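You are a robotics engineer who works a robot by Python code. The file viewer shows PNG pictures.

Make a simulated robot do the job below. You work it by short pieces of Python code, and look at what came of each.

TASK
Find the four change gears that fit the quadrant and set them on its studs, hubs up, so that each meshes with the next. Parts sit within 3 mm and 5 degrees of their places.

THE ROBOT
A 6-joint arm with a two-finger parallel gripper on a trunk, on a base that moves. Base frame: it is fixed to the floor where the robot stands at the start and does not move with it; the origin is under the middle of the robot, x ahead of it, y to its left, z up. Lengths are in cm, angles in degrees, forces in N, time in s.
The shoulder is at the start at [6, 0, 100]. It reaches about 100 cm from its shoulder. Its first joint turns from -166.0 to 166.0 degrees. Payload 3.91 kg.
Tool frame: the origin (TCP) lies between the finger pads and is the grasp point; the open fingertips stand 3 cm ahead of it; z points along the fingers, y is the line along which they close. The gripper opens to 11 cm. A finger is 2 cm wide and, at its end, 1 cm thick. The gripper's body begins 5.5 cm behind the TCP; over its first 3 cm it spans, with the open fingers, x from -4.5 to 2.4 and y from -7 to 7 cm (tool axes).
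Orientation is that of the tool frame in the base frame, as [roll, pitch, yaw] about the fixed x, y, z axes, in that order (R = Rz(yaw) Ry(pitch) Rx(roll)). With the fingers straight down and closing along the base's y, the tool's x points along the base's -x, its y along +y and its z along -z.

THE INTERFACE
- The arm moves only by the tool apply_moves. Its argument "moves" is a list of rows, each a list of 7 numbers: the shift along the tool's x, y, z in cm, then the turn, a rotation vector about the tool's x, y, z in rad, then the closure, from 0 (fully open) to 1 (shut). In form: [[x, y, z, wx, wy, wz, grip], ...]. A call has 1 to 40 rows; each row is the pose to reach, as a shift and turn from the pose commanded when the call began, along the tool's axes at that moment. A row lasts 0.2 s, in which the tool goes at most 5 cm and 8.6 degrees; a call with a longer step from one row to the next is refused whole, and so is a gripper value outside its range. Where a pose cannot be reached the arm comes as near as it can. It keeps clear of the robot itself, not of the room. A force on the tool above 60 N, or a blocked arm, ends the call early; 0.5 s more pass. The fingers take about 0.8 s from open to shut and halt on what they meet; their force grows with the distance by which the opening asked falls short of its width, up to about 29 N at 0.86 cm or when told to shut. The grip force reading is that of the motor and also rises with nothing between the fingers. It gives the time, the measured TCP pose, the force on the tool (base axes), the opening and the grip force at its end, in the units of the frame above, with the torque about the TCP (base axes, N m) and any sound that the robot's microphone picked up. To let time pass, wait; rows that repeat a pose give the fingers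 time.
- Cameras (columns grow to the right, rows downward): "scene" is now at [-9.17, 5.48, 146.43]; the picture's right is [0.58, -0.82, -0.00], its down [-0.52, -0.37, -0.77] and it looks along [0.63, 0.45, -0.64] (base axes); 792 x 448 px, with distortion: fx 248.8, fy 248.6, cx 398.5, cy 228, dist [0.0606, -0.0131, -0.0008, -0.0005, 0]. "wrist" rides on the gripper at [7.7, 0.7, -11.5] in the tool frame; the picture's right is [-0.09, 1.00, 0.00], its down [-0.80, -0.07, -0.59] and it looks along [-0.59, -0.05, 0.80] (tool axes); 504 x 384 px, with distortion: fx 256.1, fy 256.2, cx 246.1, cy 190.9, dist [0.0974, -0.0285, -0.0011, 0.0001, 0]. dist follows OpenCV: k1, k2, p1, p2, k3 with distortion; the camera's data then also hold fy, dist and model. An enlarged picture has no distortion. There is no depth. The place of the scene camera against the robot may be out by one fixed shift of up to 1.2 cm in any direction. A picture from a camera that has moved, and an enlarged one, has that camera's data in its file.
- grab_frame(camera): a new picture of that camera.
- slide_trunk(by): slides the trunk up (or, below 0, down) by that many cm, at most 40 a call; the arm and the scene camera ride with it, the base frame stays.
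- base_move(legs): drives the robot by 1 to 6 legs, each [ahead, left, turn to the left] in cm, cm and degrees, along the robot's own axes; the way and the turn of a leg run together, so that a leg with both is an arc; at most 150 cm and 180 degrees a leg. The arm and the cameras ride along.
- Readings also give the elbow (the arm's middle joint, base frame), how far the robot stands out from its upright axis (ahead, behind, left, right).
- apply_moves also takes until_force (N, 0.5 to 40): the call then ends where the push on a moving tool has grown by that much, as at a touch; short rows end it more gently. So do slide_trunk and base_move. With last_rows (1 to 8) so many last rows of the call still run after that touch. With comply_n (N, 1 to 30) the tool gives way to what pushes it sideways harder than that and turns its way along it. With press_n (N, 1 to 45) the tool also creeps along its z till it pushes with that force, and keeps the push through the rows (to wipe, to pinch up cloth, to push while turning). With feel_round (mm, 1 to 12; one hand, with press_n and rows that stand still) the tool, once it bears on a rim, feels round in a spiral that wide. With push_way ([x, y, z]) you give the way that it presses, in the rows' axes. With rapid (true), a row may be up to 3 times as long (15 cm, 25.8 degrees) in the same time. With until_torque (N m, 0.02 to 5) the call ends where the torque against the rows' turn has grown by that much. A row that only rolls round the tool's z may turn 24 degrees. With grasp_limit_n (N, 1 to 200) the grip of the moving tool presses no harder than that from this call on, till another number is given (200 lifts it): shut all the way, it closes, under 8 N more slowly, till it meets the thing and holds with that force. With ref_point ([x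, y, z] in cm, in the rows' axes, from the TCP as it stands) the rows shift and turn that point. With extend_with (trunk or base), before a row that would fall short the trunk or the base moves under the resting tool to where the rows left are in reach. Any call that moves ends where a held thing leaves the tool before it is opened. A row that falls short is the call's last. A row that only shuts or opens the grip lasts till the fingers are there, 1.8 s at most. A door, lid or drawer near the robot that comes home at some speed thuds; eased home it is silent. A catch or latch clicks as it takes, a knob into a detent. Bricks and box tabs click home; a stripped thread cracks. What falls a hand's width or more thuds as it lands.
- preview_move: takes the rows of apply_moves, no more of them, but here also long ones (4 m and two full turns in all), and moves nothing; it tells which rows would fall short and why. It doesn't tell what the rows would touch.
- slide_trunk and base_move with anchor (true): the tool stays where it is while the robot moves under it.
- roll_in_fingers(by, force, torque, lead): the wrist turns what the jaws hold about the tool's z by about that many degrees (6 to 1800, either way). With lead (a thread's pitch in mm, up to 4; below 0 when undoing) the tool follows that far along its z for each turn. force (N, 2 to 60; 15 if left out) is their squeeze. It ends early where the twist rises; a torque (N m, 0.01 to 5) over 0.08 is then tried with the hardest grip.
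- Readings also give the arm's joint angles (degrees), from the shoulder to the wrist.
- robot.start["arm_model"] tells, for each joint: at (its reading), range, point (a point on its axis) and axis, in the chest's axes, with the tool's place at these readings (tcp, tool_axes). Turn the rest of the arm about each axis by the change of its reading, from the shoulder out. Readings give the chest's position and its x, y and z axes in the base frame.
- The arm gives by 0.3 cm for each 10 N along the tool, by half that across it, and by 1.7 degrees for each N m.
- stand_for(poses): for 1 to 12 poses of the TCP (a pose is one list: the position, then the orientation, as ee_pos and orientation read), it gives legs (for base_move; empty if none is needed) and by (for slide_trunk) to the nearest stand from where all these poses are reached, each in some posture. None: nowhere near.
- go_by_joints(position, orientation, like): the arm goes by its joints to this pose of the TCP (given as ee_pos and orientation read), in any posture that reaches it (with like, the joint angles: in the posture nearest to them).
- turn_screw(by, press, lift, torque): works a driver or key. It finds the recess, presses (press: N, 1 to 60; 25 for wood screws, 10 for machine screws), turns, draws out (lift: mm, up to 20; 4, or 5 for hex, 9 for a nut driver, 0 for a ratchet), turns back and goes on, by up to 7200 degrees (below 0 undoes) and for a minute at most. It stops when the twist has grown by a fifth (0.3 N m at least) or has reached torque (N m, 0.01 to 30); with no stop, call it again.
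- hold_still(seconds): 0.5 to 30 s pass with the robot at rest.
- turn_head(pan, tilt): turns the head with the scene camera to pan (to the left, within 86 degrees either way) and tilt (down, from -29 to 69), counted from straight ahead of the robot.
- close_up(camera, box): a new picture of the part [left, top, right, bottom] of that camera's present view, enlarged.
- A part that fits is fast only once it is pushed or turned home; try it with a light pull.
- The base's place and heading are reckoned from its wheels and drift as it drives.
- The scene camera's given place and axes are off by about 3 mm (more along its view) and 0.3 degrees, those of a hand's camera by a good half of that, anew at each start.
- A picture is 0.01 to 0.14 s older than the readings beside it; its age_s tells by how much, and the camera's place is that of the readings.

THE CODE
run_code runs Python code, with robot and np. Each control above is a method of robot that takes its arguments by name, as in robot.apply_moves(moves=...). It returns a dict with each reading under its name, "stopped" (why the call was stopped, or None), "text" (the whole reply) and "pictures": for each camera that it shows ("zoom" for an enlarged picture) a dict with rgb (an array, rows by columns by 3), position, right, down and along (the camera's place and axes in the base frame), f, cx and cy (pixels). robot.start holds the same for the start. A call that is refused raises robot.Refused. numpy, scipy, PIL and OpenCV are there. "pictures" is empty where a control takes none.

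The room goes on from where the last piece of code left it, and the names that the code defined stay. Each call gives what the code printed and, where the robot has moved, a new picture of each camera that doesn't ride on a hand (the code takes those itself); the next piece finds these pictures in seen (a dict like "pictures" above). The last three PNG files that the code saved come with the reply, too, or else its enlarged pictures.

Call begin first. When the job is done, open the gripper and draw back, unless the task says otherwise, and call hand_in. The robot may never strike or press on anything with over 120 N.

Request:
begin()

```text
The code runs in /workdir/runs/start0.
clock: 0.0
ee_pos: [50.69, -3.54, 110.49]
orientation: [180.0, 0.1, 180.0]
ft_force: [-0.6, 0.0, -0.3]
ft_torque: [0.02, -0.02, 0.02]
finger_gap: 10.96
grip_force: 0.2
joint angles: [-3.9, 19.6, 0.0, 80.4, 0.0, 80.0, 3.9]
elbow: [15.53, 0.71, 141.96]
trunk travel left (down, up): [-41.5, 12.5]
robot x, y, heading: [0.08, 0.06, -0.0]
stands out: [55.2, 28.0, 28.0, 28.0]
chest position: [-0.02, 0.05, 99.94]
chest axes: [[1.0, 0.0, -0.0008], [0.0, 1.0, 0.0], [0.0008, 0.0, 1.0]]
head pan, tilt: [35.3, 39.4]
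at 0 s; pictures: scene
```

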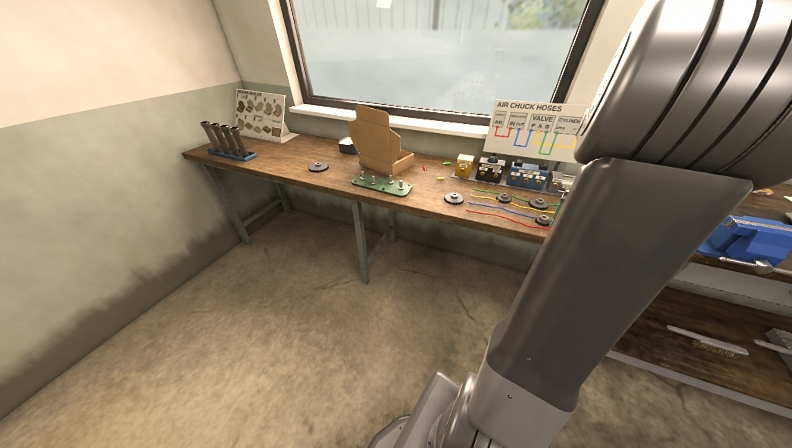

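```python
import cv2, json
from PIL import Image
print({k:v for k,v in robot.start.items() if k not in ('pictures',)})
p=robot.start['pictures']['scene']
print({k:v for k,v in p.items() if k!='rgb'})
r=robot.close_up(camera='scene',box=[290,90,440,210])
Image.fromarray(r['pictures']['zoom']['rgb']).save('a.png')
print({k:v for k,v in r['pictures']['zoom'].items() if k!='rgb'}, r['pictures']['zoom']['rgb'].shape)
r=robot.close_up(camera='scene',box=[420,130,590,250])
Image.fromarray(r['pictures']['zoom']['rgb']).save('b.png')
r=robot.grab_frame(camera='wrist')
Image.fromarray(r['pictures']['wrist']['rgb']).save('c.png')
```

```text
{'stopped': None, 'text': 'clock: 0.0\nee_pos: [50.69, -3.54, 110.49]\norientation: [180.0, 0.1, 180.0]\nft_force: [-0.6, 0.0, -0.3]\nft_torque: [0.02, -0.02, 0.02]\nfinger_gap: 10.96\ngrip_force: 0.2\njoint angles: [-3.9, 19.6, 0.0, 80.4, 0.0, 80.0, 3.9]\nelbow: [15.53, 0.71, 141.96]\ntrunk travel left (down, up): [-41.5, 12.5]\nrobot x, y, heading: [0.08, 0.06, -0.0]\nstands out: [55.2, 28.0, 28.0, 28.0]\nchest position: [-0.02, 0.05, 99.94]\nchest axes: [[1.0, 0.0, -0.0008], [0.0, 1.0, 0.0], [0.0008, 0.0, 1.0]]\nhead pan, tilt: [35.3, 39.4]', 'clock': 0.0, 'ee_pos': [50.69, -3.54, 110.49], 'orientation': [180.0, 0.1, 180.0], 'ft_force': [-0.6, 0.0, -0.3], 'ft_torque': [0.02, -0.02, 0.02], 'finger_gap': 10.96, 'grip_force': 0.2, 'joint angles': [-3.9, 19.6, 0.0, 80.4, 0.0, 80.0, 3.9], 'elbow': [15.53, 0.71, 141.96], 'trunk travel left (down, up)': [-41.5, 12.5], 'robot x, y, heading': [0.08, 0.06, -0.0], 'stands out': [55.2, 28.0, 28.0, 28.0], 'chest position': [-0.02, 0.05, 99.94], 'chest axes': [[1.0, 0.0, -0.0008], [0.0, 1.0, 0.0], [0.0008, 0.0, 1.0]], 'head pan, tilt': [35.3, 39.4], 'arm_model': {'at': [-3.9, 19.6, 0.0, 80.36, 0.0, 80.05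, 3.9], 'range': [[-164.0, 164.0], [-84.0, 118.0], [0.0, 0.0], [2.0, 152.0], [-164.0, 164.0], [-115.0, 115.0], [-172.0, 172.0]], 'point': [[5.94, 0.0, -17.98], [5.92, 0.0, 0.02], [10.23, 0.29, 12.17], [15.58, 0.66, 42.21], [26.05, 1.37, 35.3], [50.55, -3.49, 31.09], [50.55, -3.49, 24.09]], 'axis': [[0.0008, 0.0, -1.0], [-0.0679, 0.9977, 0.0], [0.0, 0.0, 0.0], [-0.0679, 0.9977, 0.0], [0.9828, 0.0669, -0.1722], [-0.068, 0.9977, -0.0001], [0.0007, 0.0, -1.0]], 'slides': [False, False, False, False, False, False, False], 'tcp': [50.56, -3.49, 10.59], 'tool_axes': [[-1.0, 0.0, -0.0007], [0.0, 1.0, 0.0], [0.0007, 0.0, -1.0]]}}
{'position': array([ -9.17,   5.48, 146.43]), 'right': array([ 5.782e-01, -8.159e-01, -4.000e-04]), 'down': array([-0.5186, -0.3672, -0.7722]), 'along': array([ 0.6298,  0.4467, -0.6354]), 'f': 248.8, 'cx': 398.5, 'cy': 228.0, 'fy': 248.6, 'dist': array([ 0.0606, -0.0131, -0.0008, -0.0005,  0.    ]), 'model': 'radial', 'age_s': 0.065}
{'position': array([ -9.17,   5.48, 146.43]), 'right': array([ 5.782e-01, -8.159e-01, -4.000e-04]), 'down': array([-0.5186, -0.3672, -0.7722]), 'along': array([ 0.6298,  0.4467, -0.6354]), 'f': 944.8, 'cx': 520.9, 'cy': 514.5, 'age_s': 0.065} (447, 792, 3)
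at 0 s; pictures: a.png, b.png, c.png
```

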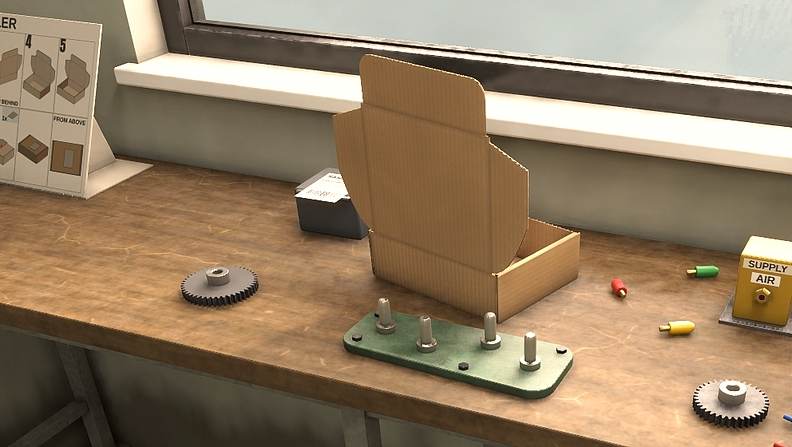

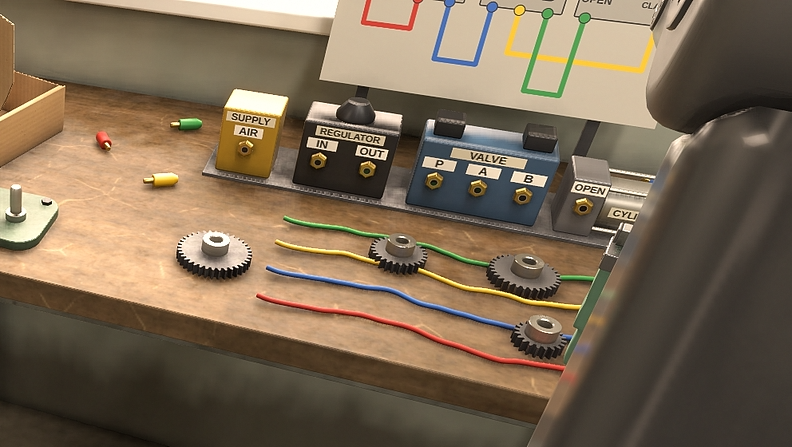

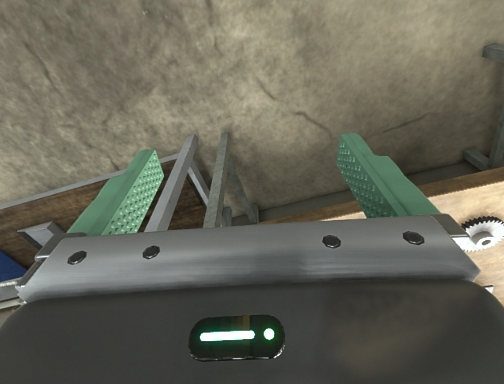

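```python
from scipy.spatial.transform import Rotation as Rot
def ray(p,u,v):
    if 'dist' in p and p.get('dist') is not None:
        K=np.array([[p['f'],0,p['cx']],[0,p.get('fy',p['f']),p['cy']],[0,0,1]])
        xy=cv2.undistortPoints(np.array([[[u,v]]],float),K,np.array(p['dist'],float))[0,0]
    else:
        xy=[(u-p['cx'])/p['f'],(v-p['cy'])/p.get('fy',p['f'])]
    d=xy[0]*np.array(p['right'])+xy[1]*np.array(p['down'])+np.array(p['along'])
    return d/np.linalg.norm(d)
def hit(p,u,v,z):
    d=ray(p,u,v); o=np.array(p['position']); return o+d*(z-o[2])/d[2]
def proj(p,X):
    X=np.atleast_2d(np.array(X,float))-np.array(p['position'])
    c=np.stack([X@np.array(p['right']),X@np.array(p['down']),X@np.array(p['along'])],1)
    K=np.array([[p['f'],0,p['cx']],[0,p.get('fy',p['f']),p['cy']],[0,0,1]])
    d=np.array(p['dist'],float) if p.get('dist') is not None else np.zeros(5)
    return cv2.projectPoints(c,np.zeros(3),np.zeros(3),K,d)[0][:,0]
def tri(obs):
    A=np.zeros((3,3));b=np.zeros(3)
    for p,u,v in obs:
        d=ray(p,u,v);M=np.eye(3)-np.outer(d,d);A+=M;b+=M@np.array(p['position'])
    X=np.linalg.solve(A,b)
    return X,[np.round(proj(p,X)[0]-[u,v],1) for p,u,v in obs]
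def save(p,n): Image.fromarray(p['rgb']).save(n)
def cu(cam,box,n=None):
    z=robot.close_up(camera=cam,box=box)['pictures']['zoom']
    if n: save(z,n)
    return z
def gf(cam,n=None):
    z=robot.grab_frame(camera=cam)['pictures'][cam]
    if n: save(z,n)
    return z
p0=robot.start['pictures']['scene']
w0=r['pictures']['wrist']
print(tri([(p0,454,196),(w0,484,232)]))
for z in (70,75,80,85,90):
    print(z,hit(p0,381,185,z),hit(p0,318,166,z),hit(p0,454,198,z),hit(p0,545,220,z), hit(p0,183,153,z), hit(p0,545,240,z))
print(hit(p0,366,283,0),hit(p0,248,243,0))
r=robot.turn_head(pan=-30,tilt=35)
gf('scene','a.png')
r=robot.turn_head(pan=10,tilt=35)
```

```text
(array([86.85269259, 41.73468816, 83.18084685]), [array([-0. ,  1.5]), array([2.9, 3.1])])
70 [94.13304074 91.82371487 70.        ] [ 89.23638846 142.70987676  70.        ] [106.40322803  49.06592992  70.        ] [113.39124048   3.76706469  70.        ] [ 46.29949981 234.21816975  70.        ] [97.61685072  0.62196602 70.        ]
75 [87.3750242  86.17516621 75.        ] [ 82.79870767 133.73238908  75.        ] [98.84250396 46.21456724 75.        ] [105.37336527   3.87912379  75.        ] [ 42.67072185 219.25427012  75.        ] [90.63092564  0.93977539 75.        ]
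80 [80.61700767 80.52661754 80.        ] [ 76.36102689 124.75490139  80.        ] [91.2817799  43.36320456 80.        ] [97.35549005  3.99118288 80.        ] [ 39.0419439  204.29037049  80.        ] [83.64500056  1.25758475 80.        ]
85 [73.85899113 74.87806888 85.        ] [ 69.92334611 115.7774137   85.        ] [83.72105584 40.51184188 85.        ] [89.33761484  4.10324197 85.        ] [ 35.41316594 189.32647086  85.        ] [76.65907549  1.57539412 85.        ]
90 [67.1009746  69.22952022 90.        ] [ 63.48566532 106.79992602  90.        ] [76.16033178 37.6604792  90.        ] [81.31973963  4.21530107 90.        ] [ 31.78438799 174.36257123  90.        ] [69.67315041  1.89320349 90.        ]
[70.84819863 91.25503123  0.        ] [ 45.93870874 200.80272267   0.        ]
at 3 s; pictures: scene, a.png
```

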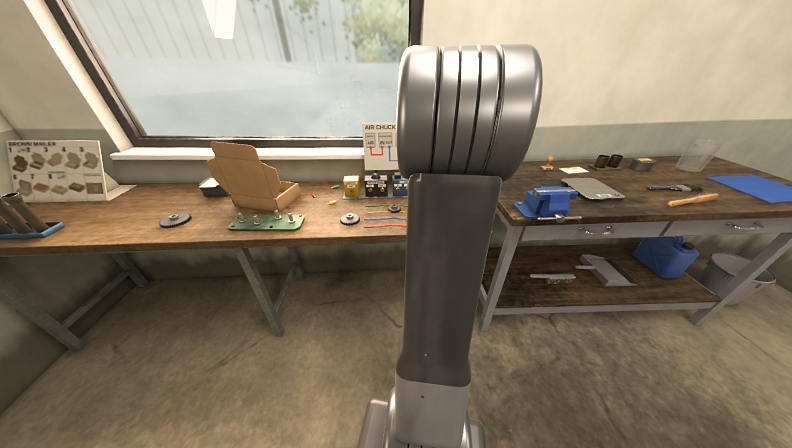

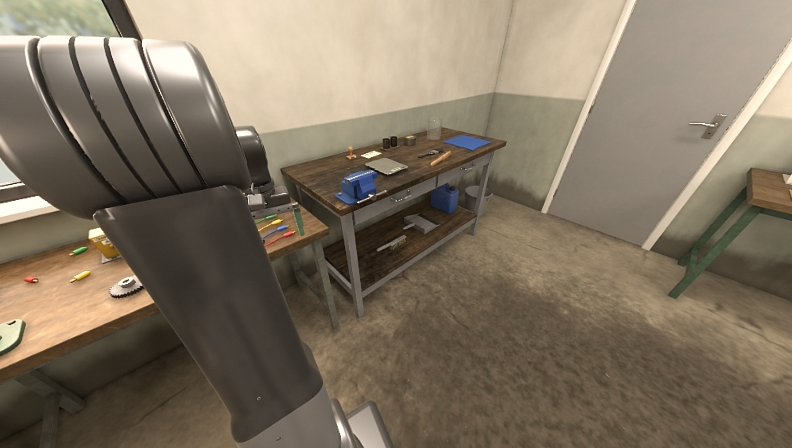

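```python
r=robot.slide_trunk(by=10)
r=robot.base_move(legs=[[0,0,12.4],[30,28,0]])
print(r['text'])
r=robot.turn_head(pan=0,tilt=45)
w=gf('wrist','a.png')
```

```text
clock: 8.6
ee_pos: [72.62, 42.01, 120.48]
orientation: [179.9, -0.2, -166.8]
ft_force: [-0.3, 1.0, -0.2]
ft_torque: [-0.03, -0.01, 0.0]
finger_gap: 10.96
grip_force: 0.0
joint angles: [-3.9, 19.7, 0.0, 80.3, 0.0, 80.1, 3.9]
elbow: [37.49, 38.32, 152.39]
trunk travel left (down, up): [-51.5, 2.5]
robot x, y, heading: [22.18, 34.05, 13.1]
stands out: [55.3, 28.0, 28.0, 28.0]
chest position: [22.44, 33.95, 109.85]
chest axes: [[0.9736, 0.2283, -0.0009], [-0.2283, 0.9736, -0.0001], [0.0009, 0.0003, 1.0]]
head pan, tilt: [10.0, 34.9]
at 10 s; pictures: scene, a.png
```

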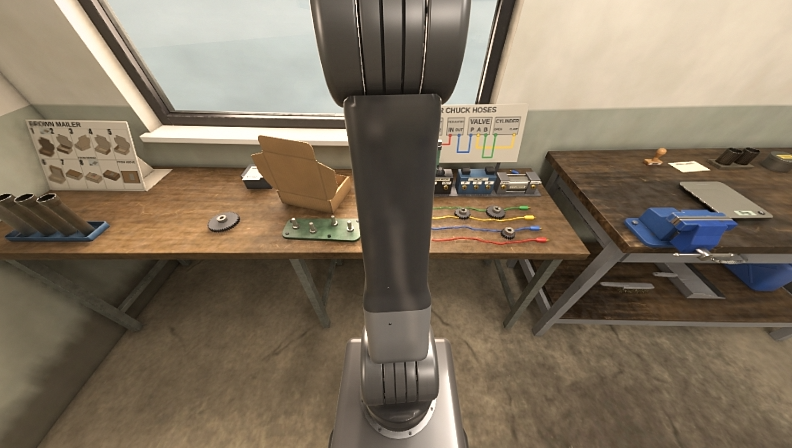

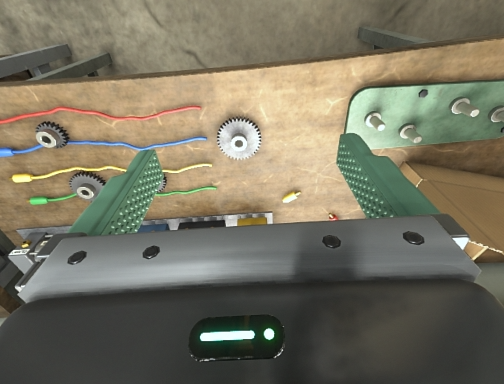

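```python
S={}
def upd(r):
    S['r']=r; S['pos']=np.array(r['ee_pos']); S['R']=Rot.from_euler('xyz',r['orientation'],degrees=True).as_matrix(); return r
def brief(r):
    print('pos',r['ee_pos'],'ori',r['orientation'],'F',r['ft_force'],'T',r['ft_torque'],'gap',r['finger_gap'],'gf',r['grip_force'],'stop',r['stopped'],'j',r['joint angles'])
    t=[l for l in r['text'].split('\n') if l.split(':')[0] not in ('clock','ee_pos','orientation','ft_force','ft_torque','finger_gap','grip_force','joint angles','elbow','trunk travel left (down, up)','robot x, y, heading','stands out','chest position','chest axes','head pan, tilt')]
    if t: print(t)
def Rdown(yaw,tilt=0):
    # yaw: heading toward which tool -x points; tilt>0: fingers lean back toward the robot (camera looks more straight down)
    return Rot.from_euler('z',yaw,degrees=True).as_matrix()@Rot.from_euler('y',tilt,degrees=True).as_matrix()@np.diag([-1.,1,-1])
S['g']=0.0
def rows_to(pos,R=None,g=None,step=3.5,astep=7,hold=0):
    if R is None: R=S['R']
    if g is None: g=S['g']
    d=S['R'].T@(np.array(pos,float)-S['pos']); w=Rot.from_matrix(S['R'].T@R).as_rotvec()
    n=int(max(1,np.ceil(np.linalg.norm(d)/step),np.ceil(np.degrees(np.linalg.norm(w))/astep)))
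    rows=[list(d*k/n)+list(w*k/n)+[g] for k in range(1,n+1)]
    return rows+[rows[-1]]*hold
def goto(pos,R=None,g=None,step=3.5,astep=7,hold=1,quiet=False,**kw):
    rows=rows_to(pos,R,g,step,astep,hold)
    assert len(rows)<=40,len(rows)
    if g is not None: S['g']=g
    r=upd(robot.apply_moves(moves=[[float(x) for x in row] for row in rows],**kw))
    if not quiet or r['stopped']: brief(r)
    return r
r=upd(robot.base_move(legs=[[11,0,0]])); print(r['text'])
robot.turn_head(pan=-80,tilt=25); gf('scene','a.png')
robot.turn_head(pan=-45,tilt=35); cu('scene',[200,80,600,300],'b.png')
robot.turn_head(pan=80,tilt=25); gf('scene','c.png')
robot.turn_head(pan=30,tilt=45)
```

```text
clock: 11.3
ee_pos: [83.7, 44.67, 120.46]
orientation: [179.9, -0.3, -166.8]
ft_force: [-0.1, 0.3, -0.4]
ft_torque: [-0.01, -0.01, -0.01]
finger_gap: 10.96
grip_force: 0.0
joint angles: [-3.9, 19.7, 0.0, 80.3, 0.0, 80.1, 3.9]
elbow: [48.42, 40.82, 152.14]
trunk travel left (down, up): [-51.5, 2.5]
robot x, y, heading: [33.4, 36.48, 13.1]
stands out: [55.3, 28.0, 28.0, 28.0]
chest position: [33.58, 36.67, 110.06]
chest axes: [[0.9735, 0.2286, -0.0011], [-0.2286, 0.9735, 0.0], [0.001, 0.0003, 1.0]]
head pan, tilt: [0.0, 45.1]
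at 19 s; pictures: scene, a.png, b.png, c.png
```

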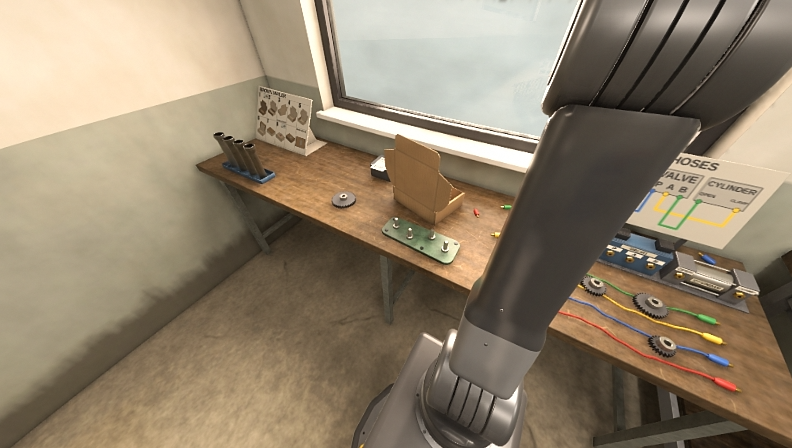

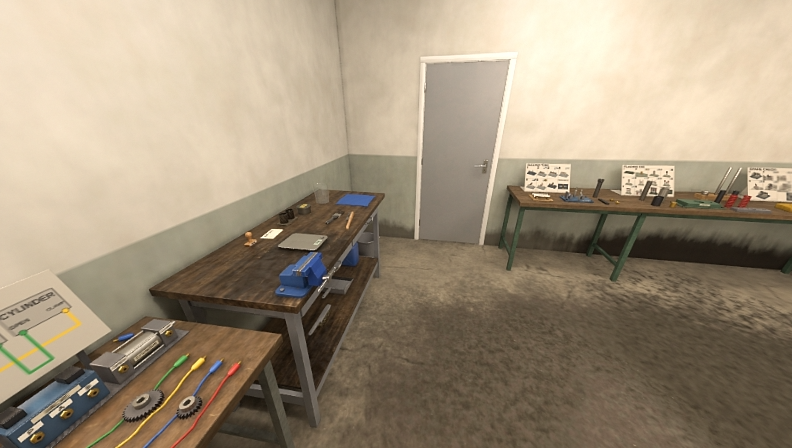

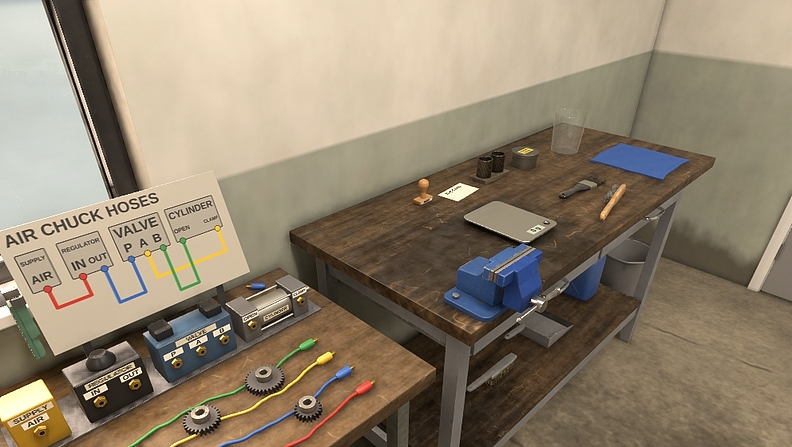

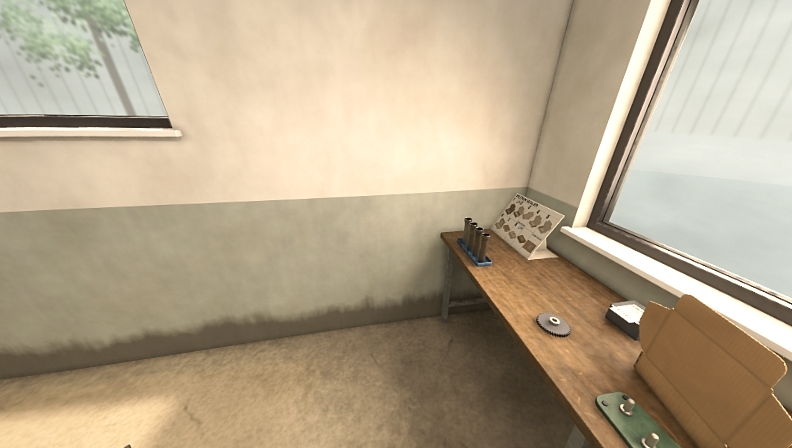

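```python
YAW=13.1
CAM=np.array([7.7,0.7,-11.5])
def camto(c,R,**kw):
    return goto(np.array(c,float)-R@CAM,R,**kw)
sc1=seen['scene']
print(hit(w,239,139,82)+0, hit(w,51,133,82),hit(w,87,186,82),hit(w,375,119,84),hit(w,408,131,84),hit(w,461,106,84))
print(tri([(p0,454,196),(w0,484,232),(w,239,143)]))
camto([88,42,112],Rdown(YAW,15))
wB=gf('wrist','a.png')
camto([92,15,115],Rdown(YAW,15))
wC=gf('wrist','b.png')
```

```text
[88.20348608 42.71905671 82.        ] [92.7653834   5.56468462 82.        ] [105.25790388   9.46960519  82.        ] [79.857817   67.48089722 84.        ] [81.3555857  74.62375349 84.        ] [75.85253717 81.16337767 84.        ]
(array([88.6640508 , 42.80931687, 82.02390055]), [array([-0.8,  1.2]), array([0.3, 4.9]), array([ 0.1, -1.9])])
pos [92.47, 42.53, 99.16] ori [-179.9, -14.9, -166.8] F [-0.2, 0.1, 0.0] T [-0.02, -0.02, 0.03] gap 10.96 gf 0.1 stop None j [1.1, 49.5, 0.0, 71.0, -0.4, 74.2, -1.0]
["joints allow a turn about the tool's z of: [170.0, -170.0]"]
pos [96.68, 15.16, 101.61] ori [-180.0, -14.9, -166.8] F [-0.4, 0.6, 0.1] T [-0.01, 0.01, 0.01] gap 10.96 gf 0.0 stop None j [26.6, 56.6, 0.0, 53.5, -6.7, 83.2, -25.1]
["joints allow a turn about the tool's z of: [190.0, -140.0]"]
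at 24 s; pictures: scene, a.png, b.png
```

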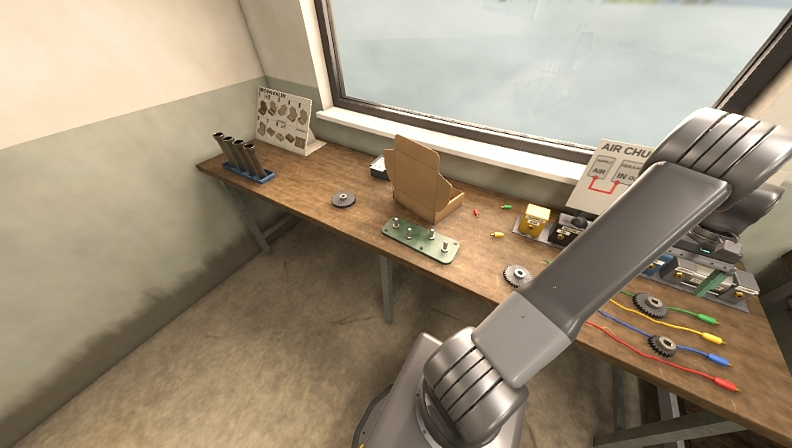

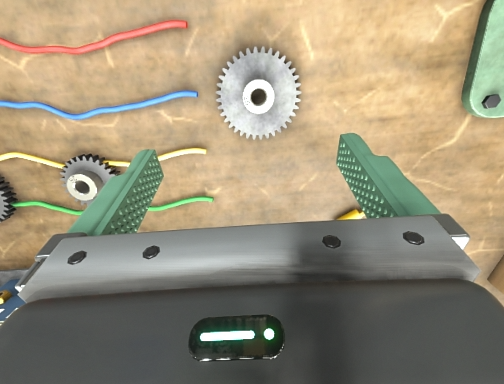

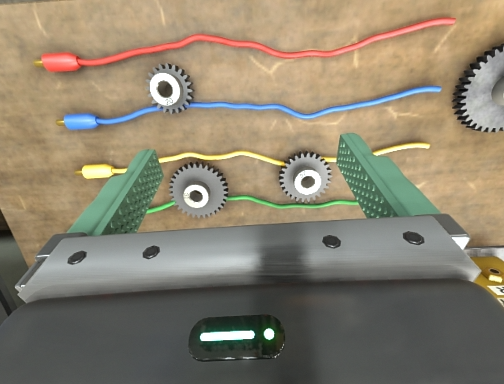

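```python
zE=cu('wrist',[128,56,212,120],'a.png')
zD=cu('wrist',[157,157,241,221],'b.png')
zC=cu('wrist',[264,145,348,209],'c.png')
print(zE['rgb'].shape,zE['f'])
```

```text
(383, 504, 3) 1574.4
at 24 s; pictures: a.png, b.png, c.png
```

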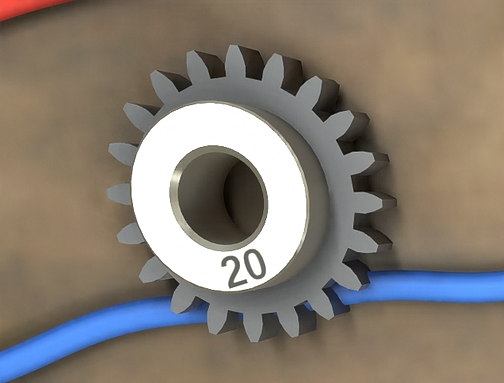

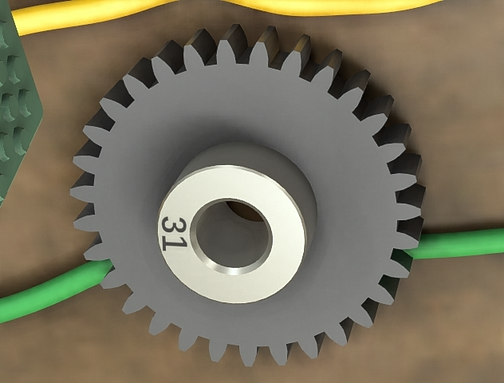

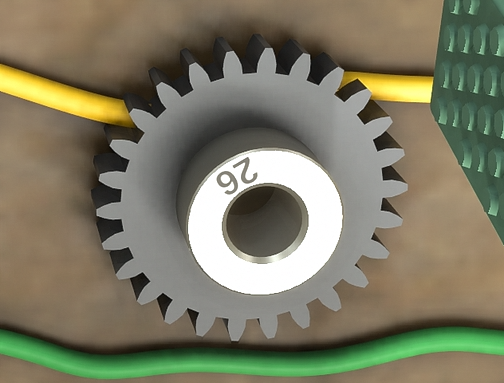

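```python
camto([86,38,112],Rdown(YAW,15))
wB2=gf('wrist')
u,v=proj(wB2,[88.4,42.7,82])[0]
zB=cu('wrist',[u-70,v-53,u+70,v+53],'a.png')
robot.turn_head(pan=40,tilt=45)
sc2=gf('scene')
zs=cu('scene',[380,110,540,270],'b.png')
```

```text
pos [90.15, 38.56, 98.79] ori [180.0, -15.3, -167.0] F [0.4, 0.6, -0.3] T [0.01, 0.0, -0.02] gap 10.96 gf 0.0 stop None j [4.8, 47.5, 0.0, 76.2, -1.2, 71.4, -4.0]
["joints allow a turn about the tool's z of: [170.0, -160.0]"]
at 28 s; pictures: scene, a.png, b.png
```

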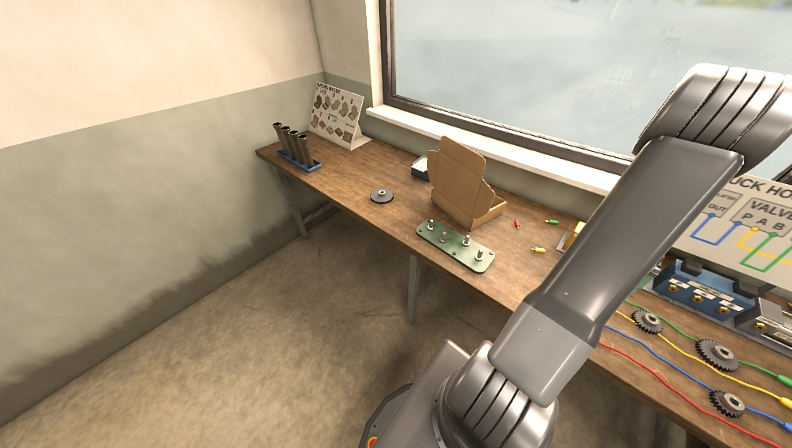

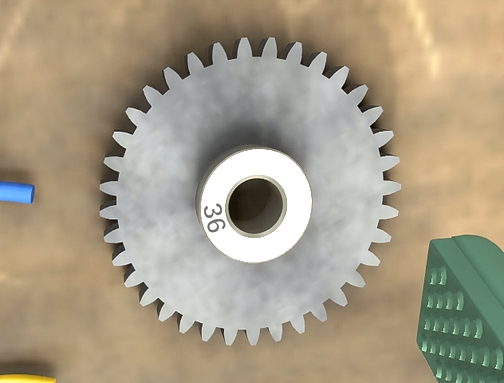

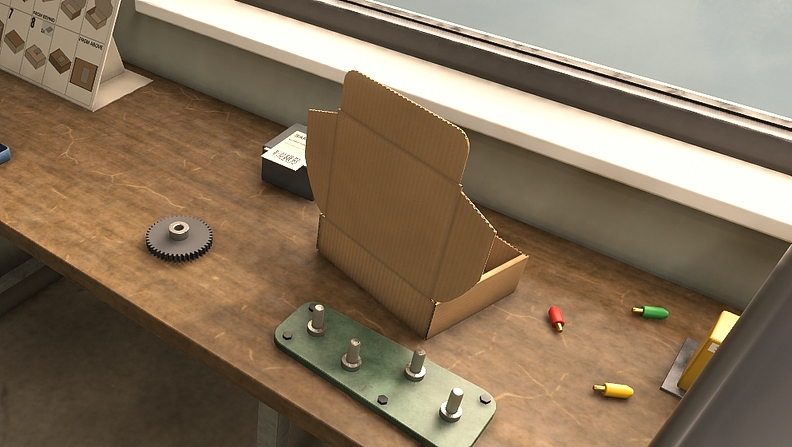

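```python
z0=dict(position=p0['position'],right=p0['right'],down=p0['down'],along=p0['along'],f=944.8,cx=520.9,cy=514.5)
for n,a,b in [('lidTL',(364,57),(348,73)),('lidTR',(482,83),(465,134)),('botR',(498,320),(427,337)),('botL',(374,275),(317,249)),('flapL',(333,115),(308,110)),('flapR',(528,171),(495,234)),('s1',(384,299),(319,307)),('s2',(425,317),(355,341)),('s3',(490,313),(420,351)),('s4',(531,334),(458,390)),('A',(217,271),(178,227))]:
    X,e=tri([(z0,*a),(zs,*b)]); print(n,X.round(1),e)
```

```text
lidTL [ 90.2 102.3 113.2] [array([-3. ,  0.4]), array([ 2.9, -0.1])]
lidTR [ 91.3  83.2 112.5] [array([-3. ,  1.1]), array([ 3.4, -0.7])]
botR [90.1 80.1 80.9] [array([-0.9,  0.2]), array([ 0.8, -0.1])]
botL [ 91.6 105.8  80.3] [array([-1.3,  0.1]), array([ 1.1, -0. ])]
flapL [ 91.2 110.4 104.1] [array([-2.2,  0.1]), array([2., 0.])]
flapR [ 89.3  74.5 103.8] [array([-2.1,  0.8]), array([ 2.4, -0.4])]
s1 [77.4 90.4 86.4] [array([-2. ,  0.2]), array([1.8, 0. ])]
s2 [76.8 82.5 86.3] [array([-1.7,  0.3]), array([ 1.6, -0. ])]
s3 [82.3 75.7 86.6] [array([-1.8,  0.5]), array([ 1.9, -0.1])]
s4 [81.4 68.4 86.1] [array([-1.8,  0.5]), array([ 1.9, -0.1])]
A [ 73.8 121.3  83.7] [array([-1.7, -0.2]), array([1.4, 0.3])]
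at 28 s; pictures: none, as the robot has not moved
```

```python
goto([76,55,104],Rdown(5,0),quiet=True)
goto([75,78,100],Rdown(0,0))
wq1=gf('wrist','a.png')
studs0=np.array([[77.4,90.4,86.4],[76.8,82.5,86.3],[82.3,75.7,86.6],[81.4,68.4,86.1]])
print(proj(wq1,studs0))
zq1=cu('wrist',[140,20,380,200],'b.png')
```

```text
pos [75.13, 77.88, 99.94] ori [-179.9, -0.3, -179.9] F [-0.6, -0.4, -0.5] T [-0.01, 0.03, -0.01] gap 10.96 gf 0.1 stop None j [-41.9, 43.3, 0.0, 80.3, 0.2, 56.6, 54.9]
["joints allow a turn about the tool's z of: [110.0, -220.0]"]
[[379.32642379 112.22459819]
 [296.07076042 114.07655772]
 [234.0561777  168.54877712]
 [169.09322748 163.90680681]]
at 33 s; pictures: scene, a.png, b.png
```

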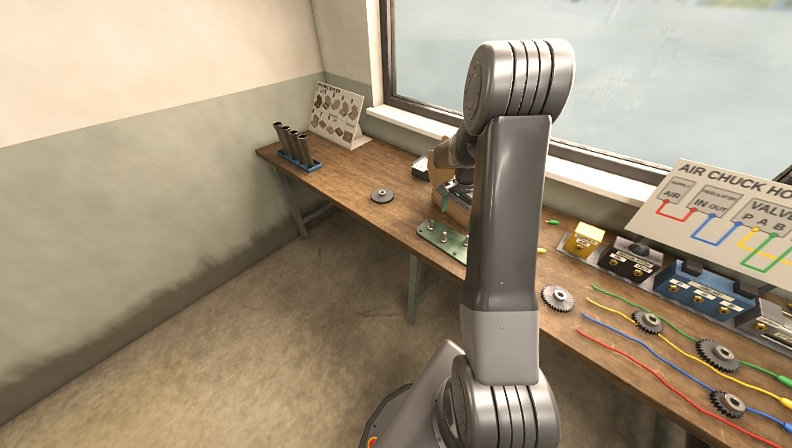

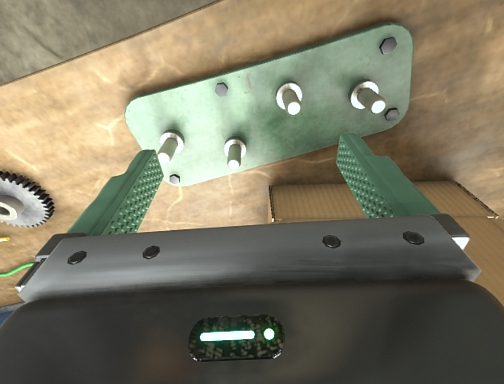

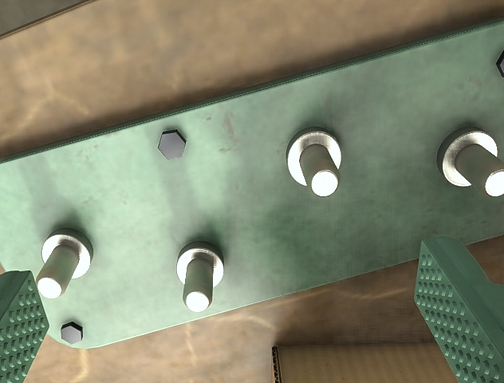

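```python
def zoomat(X,pw=None,hw=42,cam='wrist'):
    if pw is None: pw=gf(cam)
    u,v=proj(pw,X)[0]
    H,W=pw['rgb'].shape[:2]; hh=hw*H/W
    u=np.clip(u,hw,W-hw); v=np.clip(v,hh,H-hh)
    z=cu(cam,[float(u-hw),float(v-hh),float(u+hw),float(v+hh)])
    z['tcp']=S['pos'].copy(); z['R']=S['R'].copy()
    return z
def mont(ims,n,cols=4,sc=0.5):
    ims=[cv2.resize(i,(int(504*sc),int(384*sc)),interpolation=cv2.INTER_AREA) for i in ims]
    while len(ims)%cols: ims.append(np.zeros_like(ims[0]))
    Image.fromarray(np.vstack([np.hstack(ims[i:i+cols]) for i in range(0,len(ims),cols)])).save(n)
studs0=np.array([hit(wq1,u,v,86.3) for u,v in [(378,106),(293,107),(233,163),(163,160)]])
print(studs0)
SV=[]
for c,yaw,tilt in [([68,78,111],0,0),([74,79,109],0,12),([72,86,108],5,8),([74,70,108],15,8),([70,74,105],25,5)]:
    camto(c,Rdown(yaw,tilt),hold=3)
    pw=gf('wrist')
    SV.append([zoomat(s,pw) for s in studs0])
mont([z['rgb'] for v in SV for z in v],'a.png')
```

```text
[[76.81629214 90.18751859 86.3       ]
 [76.07843709 82.17970998 86.3       ]
 [81.74620025 75.63359617 86.3       ]
 [80.74894435 67.94900416 86.3       ]]
pos [75.52, 77.21, 99.6] ori [179.8, -0.1, -179.8] F [-1.0, -0.1, -0.2] T [-0.02, 0.0, -0.02] gap 10.96 gf 0.1 stop None j [-41.0, 43.3, 0.0, 81.0, 0.2, 55.4, 54.0]
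['mean force: [0.07, -0.01, -0.15]', "joints allow a turn about the tool's z of: [110.0, -220.0]"]
pos [79.21, 78.2, 96.12] ori [-179.9, -12.1, 179.7] F [0.0, 0.0, 0.7] T [-0.01, 0.01, -0.02] gap 10.96 gf 0.1 stop None j [-35.2, 53.0, 0.0, 67.6, 9.8, 67.6, 44.3]
['mean force: [-0.01, 0.12, -0.21]', "joints allow a turn about the tool's z of: [120.0, -210.0]"]
pos [78.1, 85.89, 95.26] ori [-180.0, -7.8, -175.1] F [0.7, -0.7, 0.1] T [-0.01, -0.01, 0.02] gap 10.96 gf 0.0 stop None j [-41.8, 57.5, 0.0, 59.5, 6.4, 68.0, 47.4]
['mean force: [0.13, 0.44, 0.03]', "joints allow a turn about the tool's z of: [120.0, -220.0]"]
pos [80.25, 70.95, 95.57] ori [-179.8, -8.0, -164.8] F [0.1, 0.8, 0.0] T [-0.03, 0.02, 0.01] gap 10.96 gf 0.0 stop None j [-31.3, 48.9, 0.0, 78.1, 4.3, 59.9, 27.0]
['mean force: [0.16, -0.34, 0.01]', "joints allow a turn about the tool's z of: [140.0, -200.0]"]
pos [76.08, 76.07, 92.83] ori [179.7, -5.0, -155.2] F [0.1, -0.1, 0.5] T [0.02, 0.01, -0.01] gap 10.96 gf 0.1 stop None j [-38.9, 51.0, 0.0, 79.9, 3.1, 53.4, 25.4]
['mean force: [-0.06, 0.04, 0.21]', "joints allow a turn about the tool's z of: [140.0, -190.0]"]
at 40 s; pictures: scene, a.png
```

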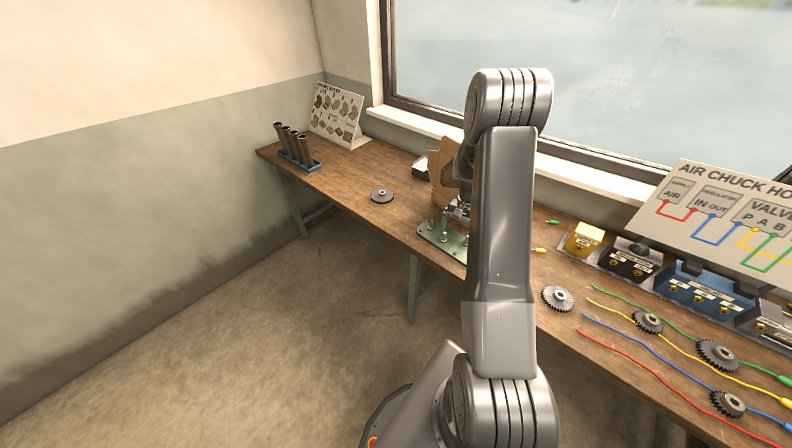

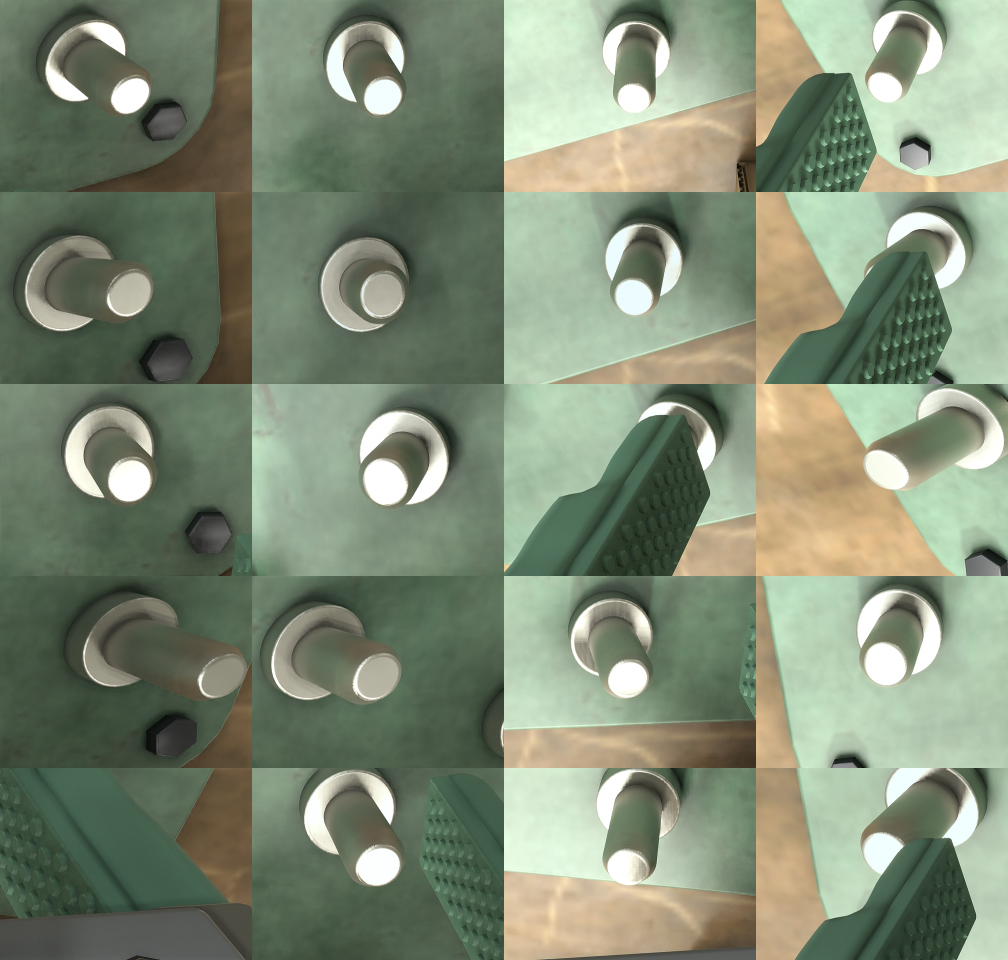

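```python
from scipy.ndimage import map_coordinates, gaussian_filter
from scipy.optimize import least_squares
def hits(p,uv,z): return np.array([hit(p,u,v,z) for u,v in uv])
def fitcirc(P):
    A=np.c_[2*P[:,0],2*P[:,1],np.ones(len(P))]; s=np.linalg.lstsq(A,(P[:,:2]**2).sum(1),rcond=None)[0]
    c=s[:2]; r=np.sqrt(s[2]+c@c)
    f=least_squares(lambda q:np.linalg.norm(P[:,:2]-q[:2],axis=1)-q[2],[*c,r],loss='cauchy',f_scale=0.01)
    return f.x[:2],f.x[2],np.median(np.abs(f.fun))
def edgecirc(p,X,r0,dr,sign=-1,angs=None,it=2,ch=2):
    # edge of a level circle round X; sign -1: bright inside
    g=gaussian_filter(p['rgb'][...,ch].astype(float),1.0); X=np.array(X,float).copy()
    if angs is None: angs=np.linspace(0,2*np.pi,90,endpoint=False)
    for _ in range(it):
        rs=np.linspace(r0-dr,r0+dr,61); P=[]
        for a in angs:
            Q=X+np.outer(rs,[np.cos(a),np.sin(a),0]); uv=proj(p,Q)
            if uv.min()<0 or uv[:,0].max()>g.shape[1]-1 or uv[:,1].max()>g.shape[0]-1: continue
            pr=map_coordinates(g,[uv[:,1],uv[:,0]],order=1); d=np.gradient(pr)
            d=sign*d if sign else np.abs(d)
            P.append(Q[np.argmax(d)])
        P=np.array(P); c,r0,e=fitcirc(P); X[:2]=c; dr*=0.6
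    return X,r0,e
man={(0,0):(130,96),(0,1):(381,96),(0,2):(633,98),(0,3):(884,86),(1,0):(128,293),(1,1):(381,294),(1,2):(632,297),(2,0):(130,480),(2,1):(385,481),(2,3):(886,469),(3,0):(221,676),(3,1):(376,676),(3,2):(628,678),(3,3):(885,663),(4,1):(377,865),(4,2):(627,866)}
SO={}
for (i,j),(u,v) in man.items():
    z=SV[i][j]; u=(u-252*j)*2; v=(v-192*i)*2
    X,r_,e=edgecirc(z,hit(z,u,v,86.3),0.48,0.15)
    SO[i,j]=(z,*proj(z,X)[0]); print(i,j,X.round(3),round(r_,3),round(e,4))
studs=[]
for j in range(4):
    X,e=tri([SO[k] for k in SO if k[1]==j]); studs.append(X); print(X.round(3),e)
studs=np.array(studs); print(np.linalg.norm(np.diff(studs[:,:2],axis=0),axis=1))
```

```text
0 0 [76.83  90.284 86.3  ] 0.546 0.0052
0 1 [76.161 82.304 86.3  ] 0.568 0.0077
0 2 [81.882 75.771 86.3  ] 0.603 0.0083
0 3 [80.419 68.198 86.3  ] 0.608 0.0083
1 0 [76.995 90.252 86.3  ] 0.559 0.014
1 1 [76.274 82.288 86.3  ] 0.595 0.0118
1 2 [82.086 75.715 86.3  ] 0.572 0.0089
2 0 [76.866 90.285 86.3  ] 0.545 0.0059
2 1 [76.156 82.368 86.3  ] 0.597 0.0125
2 3 [80.415 68.314 86.3  ] 0.61 0.0075
3 0 [76.858 90.143 86.3  ] 0.607 0.0123
3 1 [76.207 82.167 86.3  ] 0.609 0.0108
3 2 [82.007 75.594 86.3  ] 0.573 0.0057
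3 3 [80.522 68.024 86.3  ] 0.608 0.0036
4 1 [76.163 82.163 86.3  ] 0.569 0.0112
4 2 [81.885 75.635 86.3  ] 0.598 0.0081
[76.933 90.361 86.077] [array([-2.6,  1.6]), array([ 0.7, -7. ]), array([2.2, 1.2]), array([-1.5,  3.5])]
[76.255 82.33  86.001] [array([-1.8, -0.3]), array([-0.4, -3.5]), array([1.2, 3.2]), array([-1.2,  1.5]), array([2.3, 0.1])]
[82.192 75.698 85.832] [array([-1.6,  2.1]), array([ 2.5, -3.6]), array([-1.6,  0.9]), array([0.8, 0.4])]
[80.605 68.012 85.918] [array([-2.2, -0.3]), array([1.9, 2.5]), array([ 1.6, -1.7])]
[8.0595746  8.90109005 7.84873001]
at 40 s; pictures: none, as the robot has not moved
```

```python
goto([72,85,100],Rdown(35,0),quiet=True)
goto([68,104,97],Rdown(65,0),hold=3)
wA=gf('wrist','a.png')
print(proj(wA,[73.3,121.2,83.5]))
zA=zoomat([73.3,121.2,82.5],wA,hw=60); save(zA,'b.png')
```

```text
pos [68.03, 104.15, 96.96] ori [-179.9, 0.0, -115.2] F [0.3, -0.2, 1.2] T [0.01, 0.01, 0.0] gap 10.96 gf 0.0 stop None j [-58.5, 67.5, 0.0, 36.2, -0.1, 76.2, 6.9]
['mean force: [0.07, 0.36, 0.06]', "joints allow a turn about the tool's z of: [160.0, -180.0]"]
[[277.64593048 232.86174634]]
at 43 s; pictures: scene, a.png, b.png
```

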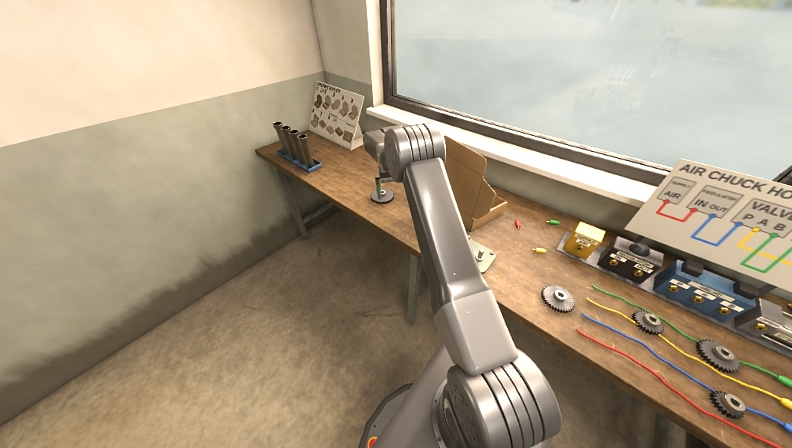

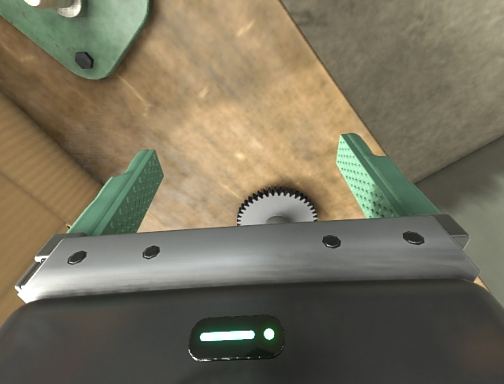

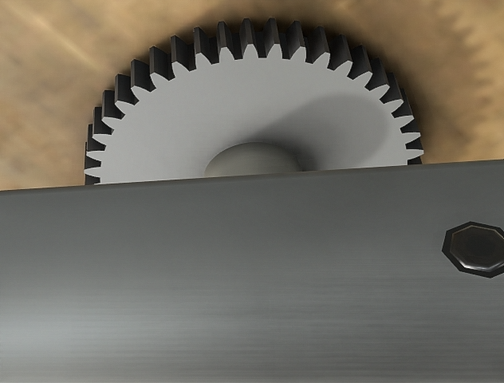

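```python
goto([69,114,98],Rdown(65,-12),hold=3)
wA=gf('wrist','a.png')
print(proj(wA,[73.3,121.2,83.5]))
zA=zoomat([73.3,121.2,82.5],wA,hw=75); save(zA,'b.png')
```

```text
pos [69.11, 113.79, 97.9] ori [-179.8, 11.9, -114.7] F [0.1, 1.0, 0.1] T [0.0, 0.0, 0.0] gap 10.96 gf 0.1 stop None j [-60.4, 77.3, 0.0, 14.8, -2.0, 76.0, 8.7]
['mean force: [0.06, 0.67, 0.23]', "joints allow a turn about the tool's z of: [160.0, -180.0]"]
[[245.55135559 142.8205716 ]]
at 44 s; pictures: scene, a.png, b.png
```

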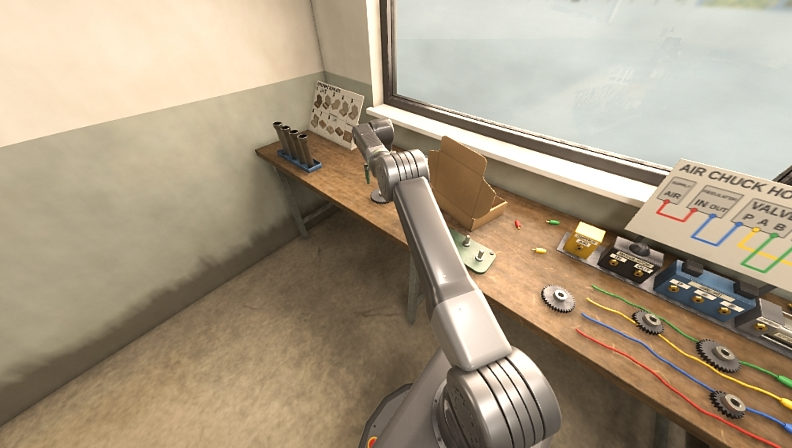

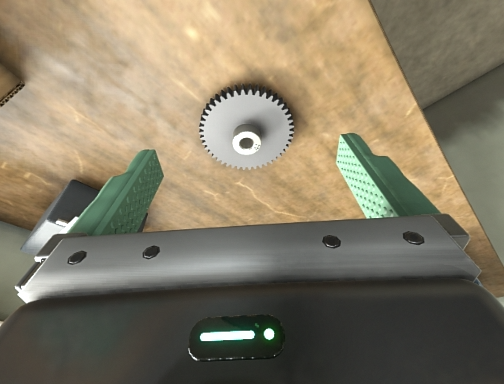

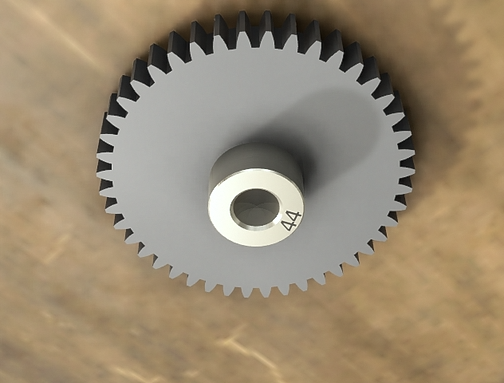

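```python
goto([70,90,101],Rdown(35,0),quiet=True)
goto([76,58,101],Rdown(15,0),quiet=True)
B0=np.array([88.5,42.8,83.3])
BV=[]
for dx,dy,z,yaw,tilt in [(0,0,96,13,0),(0,0,90,13,0),(0,0,92,-45,0),(3,4,94,-90,8),(0,0,92,-10,10),(0,0,92,60,0),(-3,0,94,110,8),(0,0,92,160,0),(0,0,90,90,0),(1,-3,93,13,-8)]:
    goto([B0[0]+dx,B0[1]+dy,z],Rdown(yaw,tilt),hold=3,quiet=True)
    pw=gf('wrist')
    z1=zoomat(B0,pw,hw=45); z2=zoomat(B0-[0,0,1.5],pw,hw=110)
    BV.append((z1,z2))
brief(S['r'])
mont([v[0]['rgb'] for v in BV],'a.png'); mont([v[1]['rgb'] for v in BV],'b.png')
```

```text
pos [89.35, 39.8, 92.95] ori [-180.0, 7.8, -166.9] F [0.3, -0.9, 0.9] T [-0.04, 0.0, -0.01] gap 10.96 gf 0.1 stop None j [3.8, 45.0, 0.0, 93.9, 0.7, 33.0, -4.2]
['mean force: [0.0, -0.09, 0.52]', "joints allow a turn about the tool's z of: [170.0, -170.0]"]
at 74 s; pictures: scene, a.png, b.png
```

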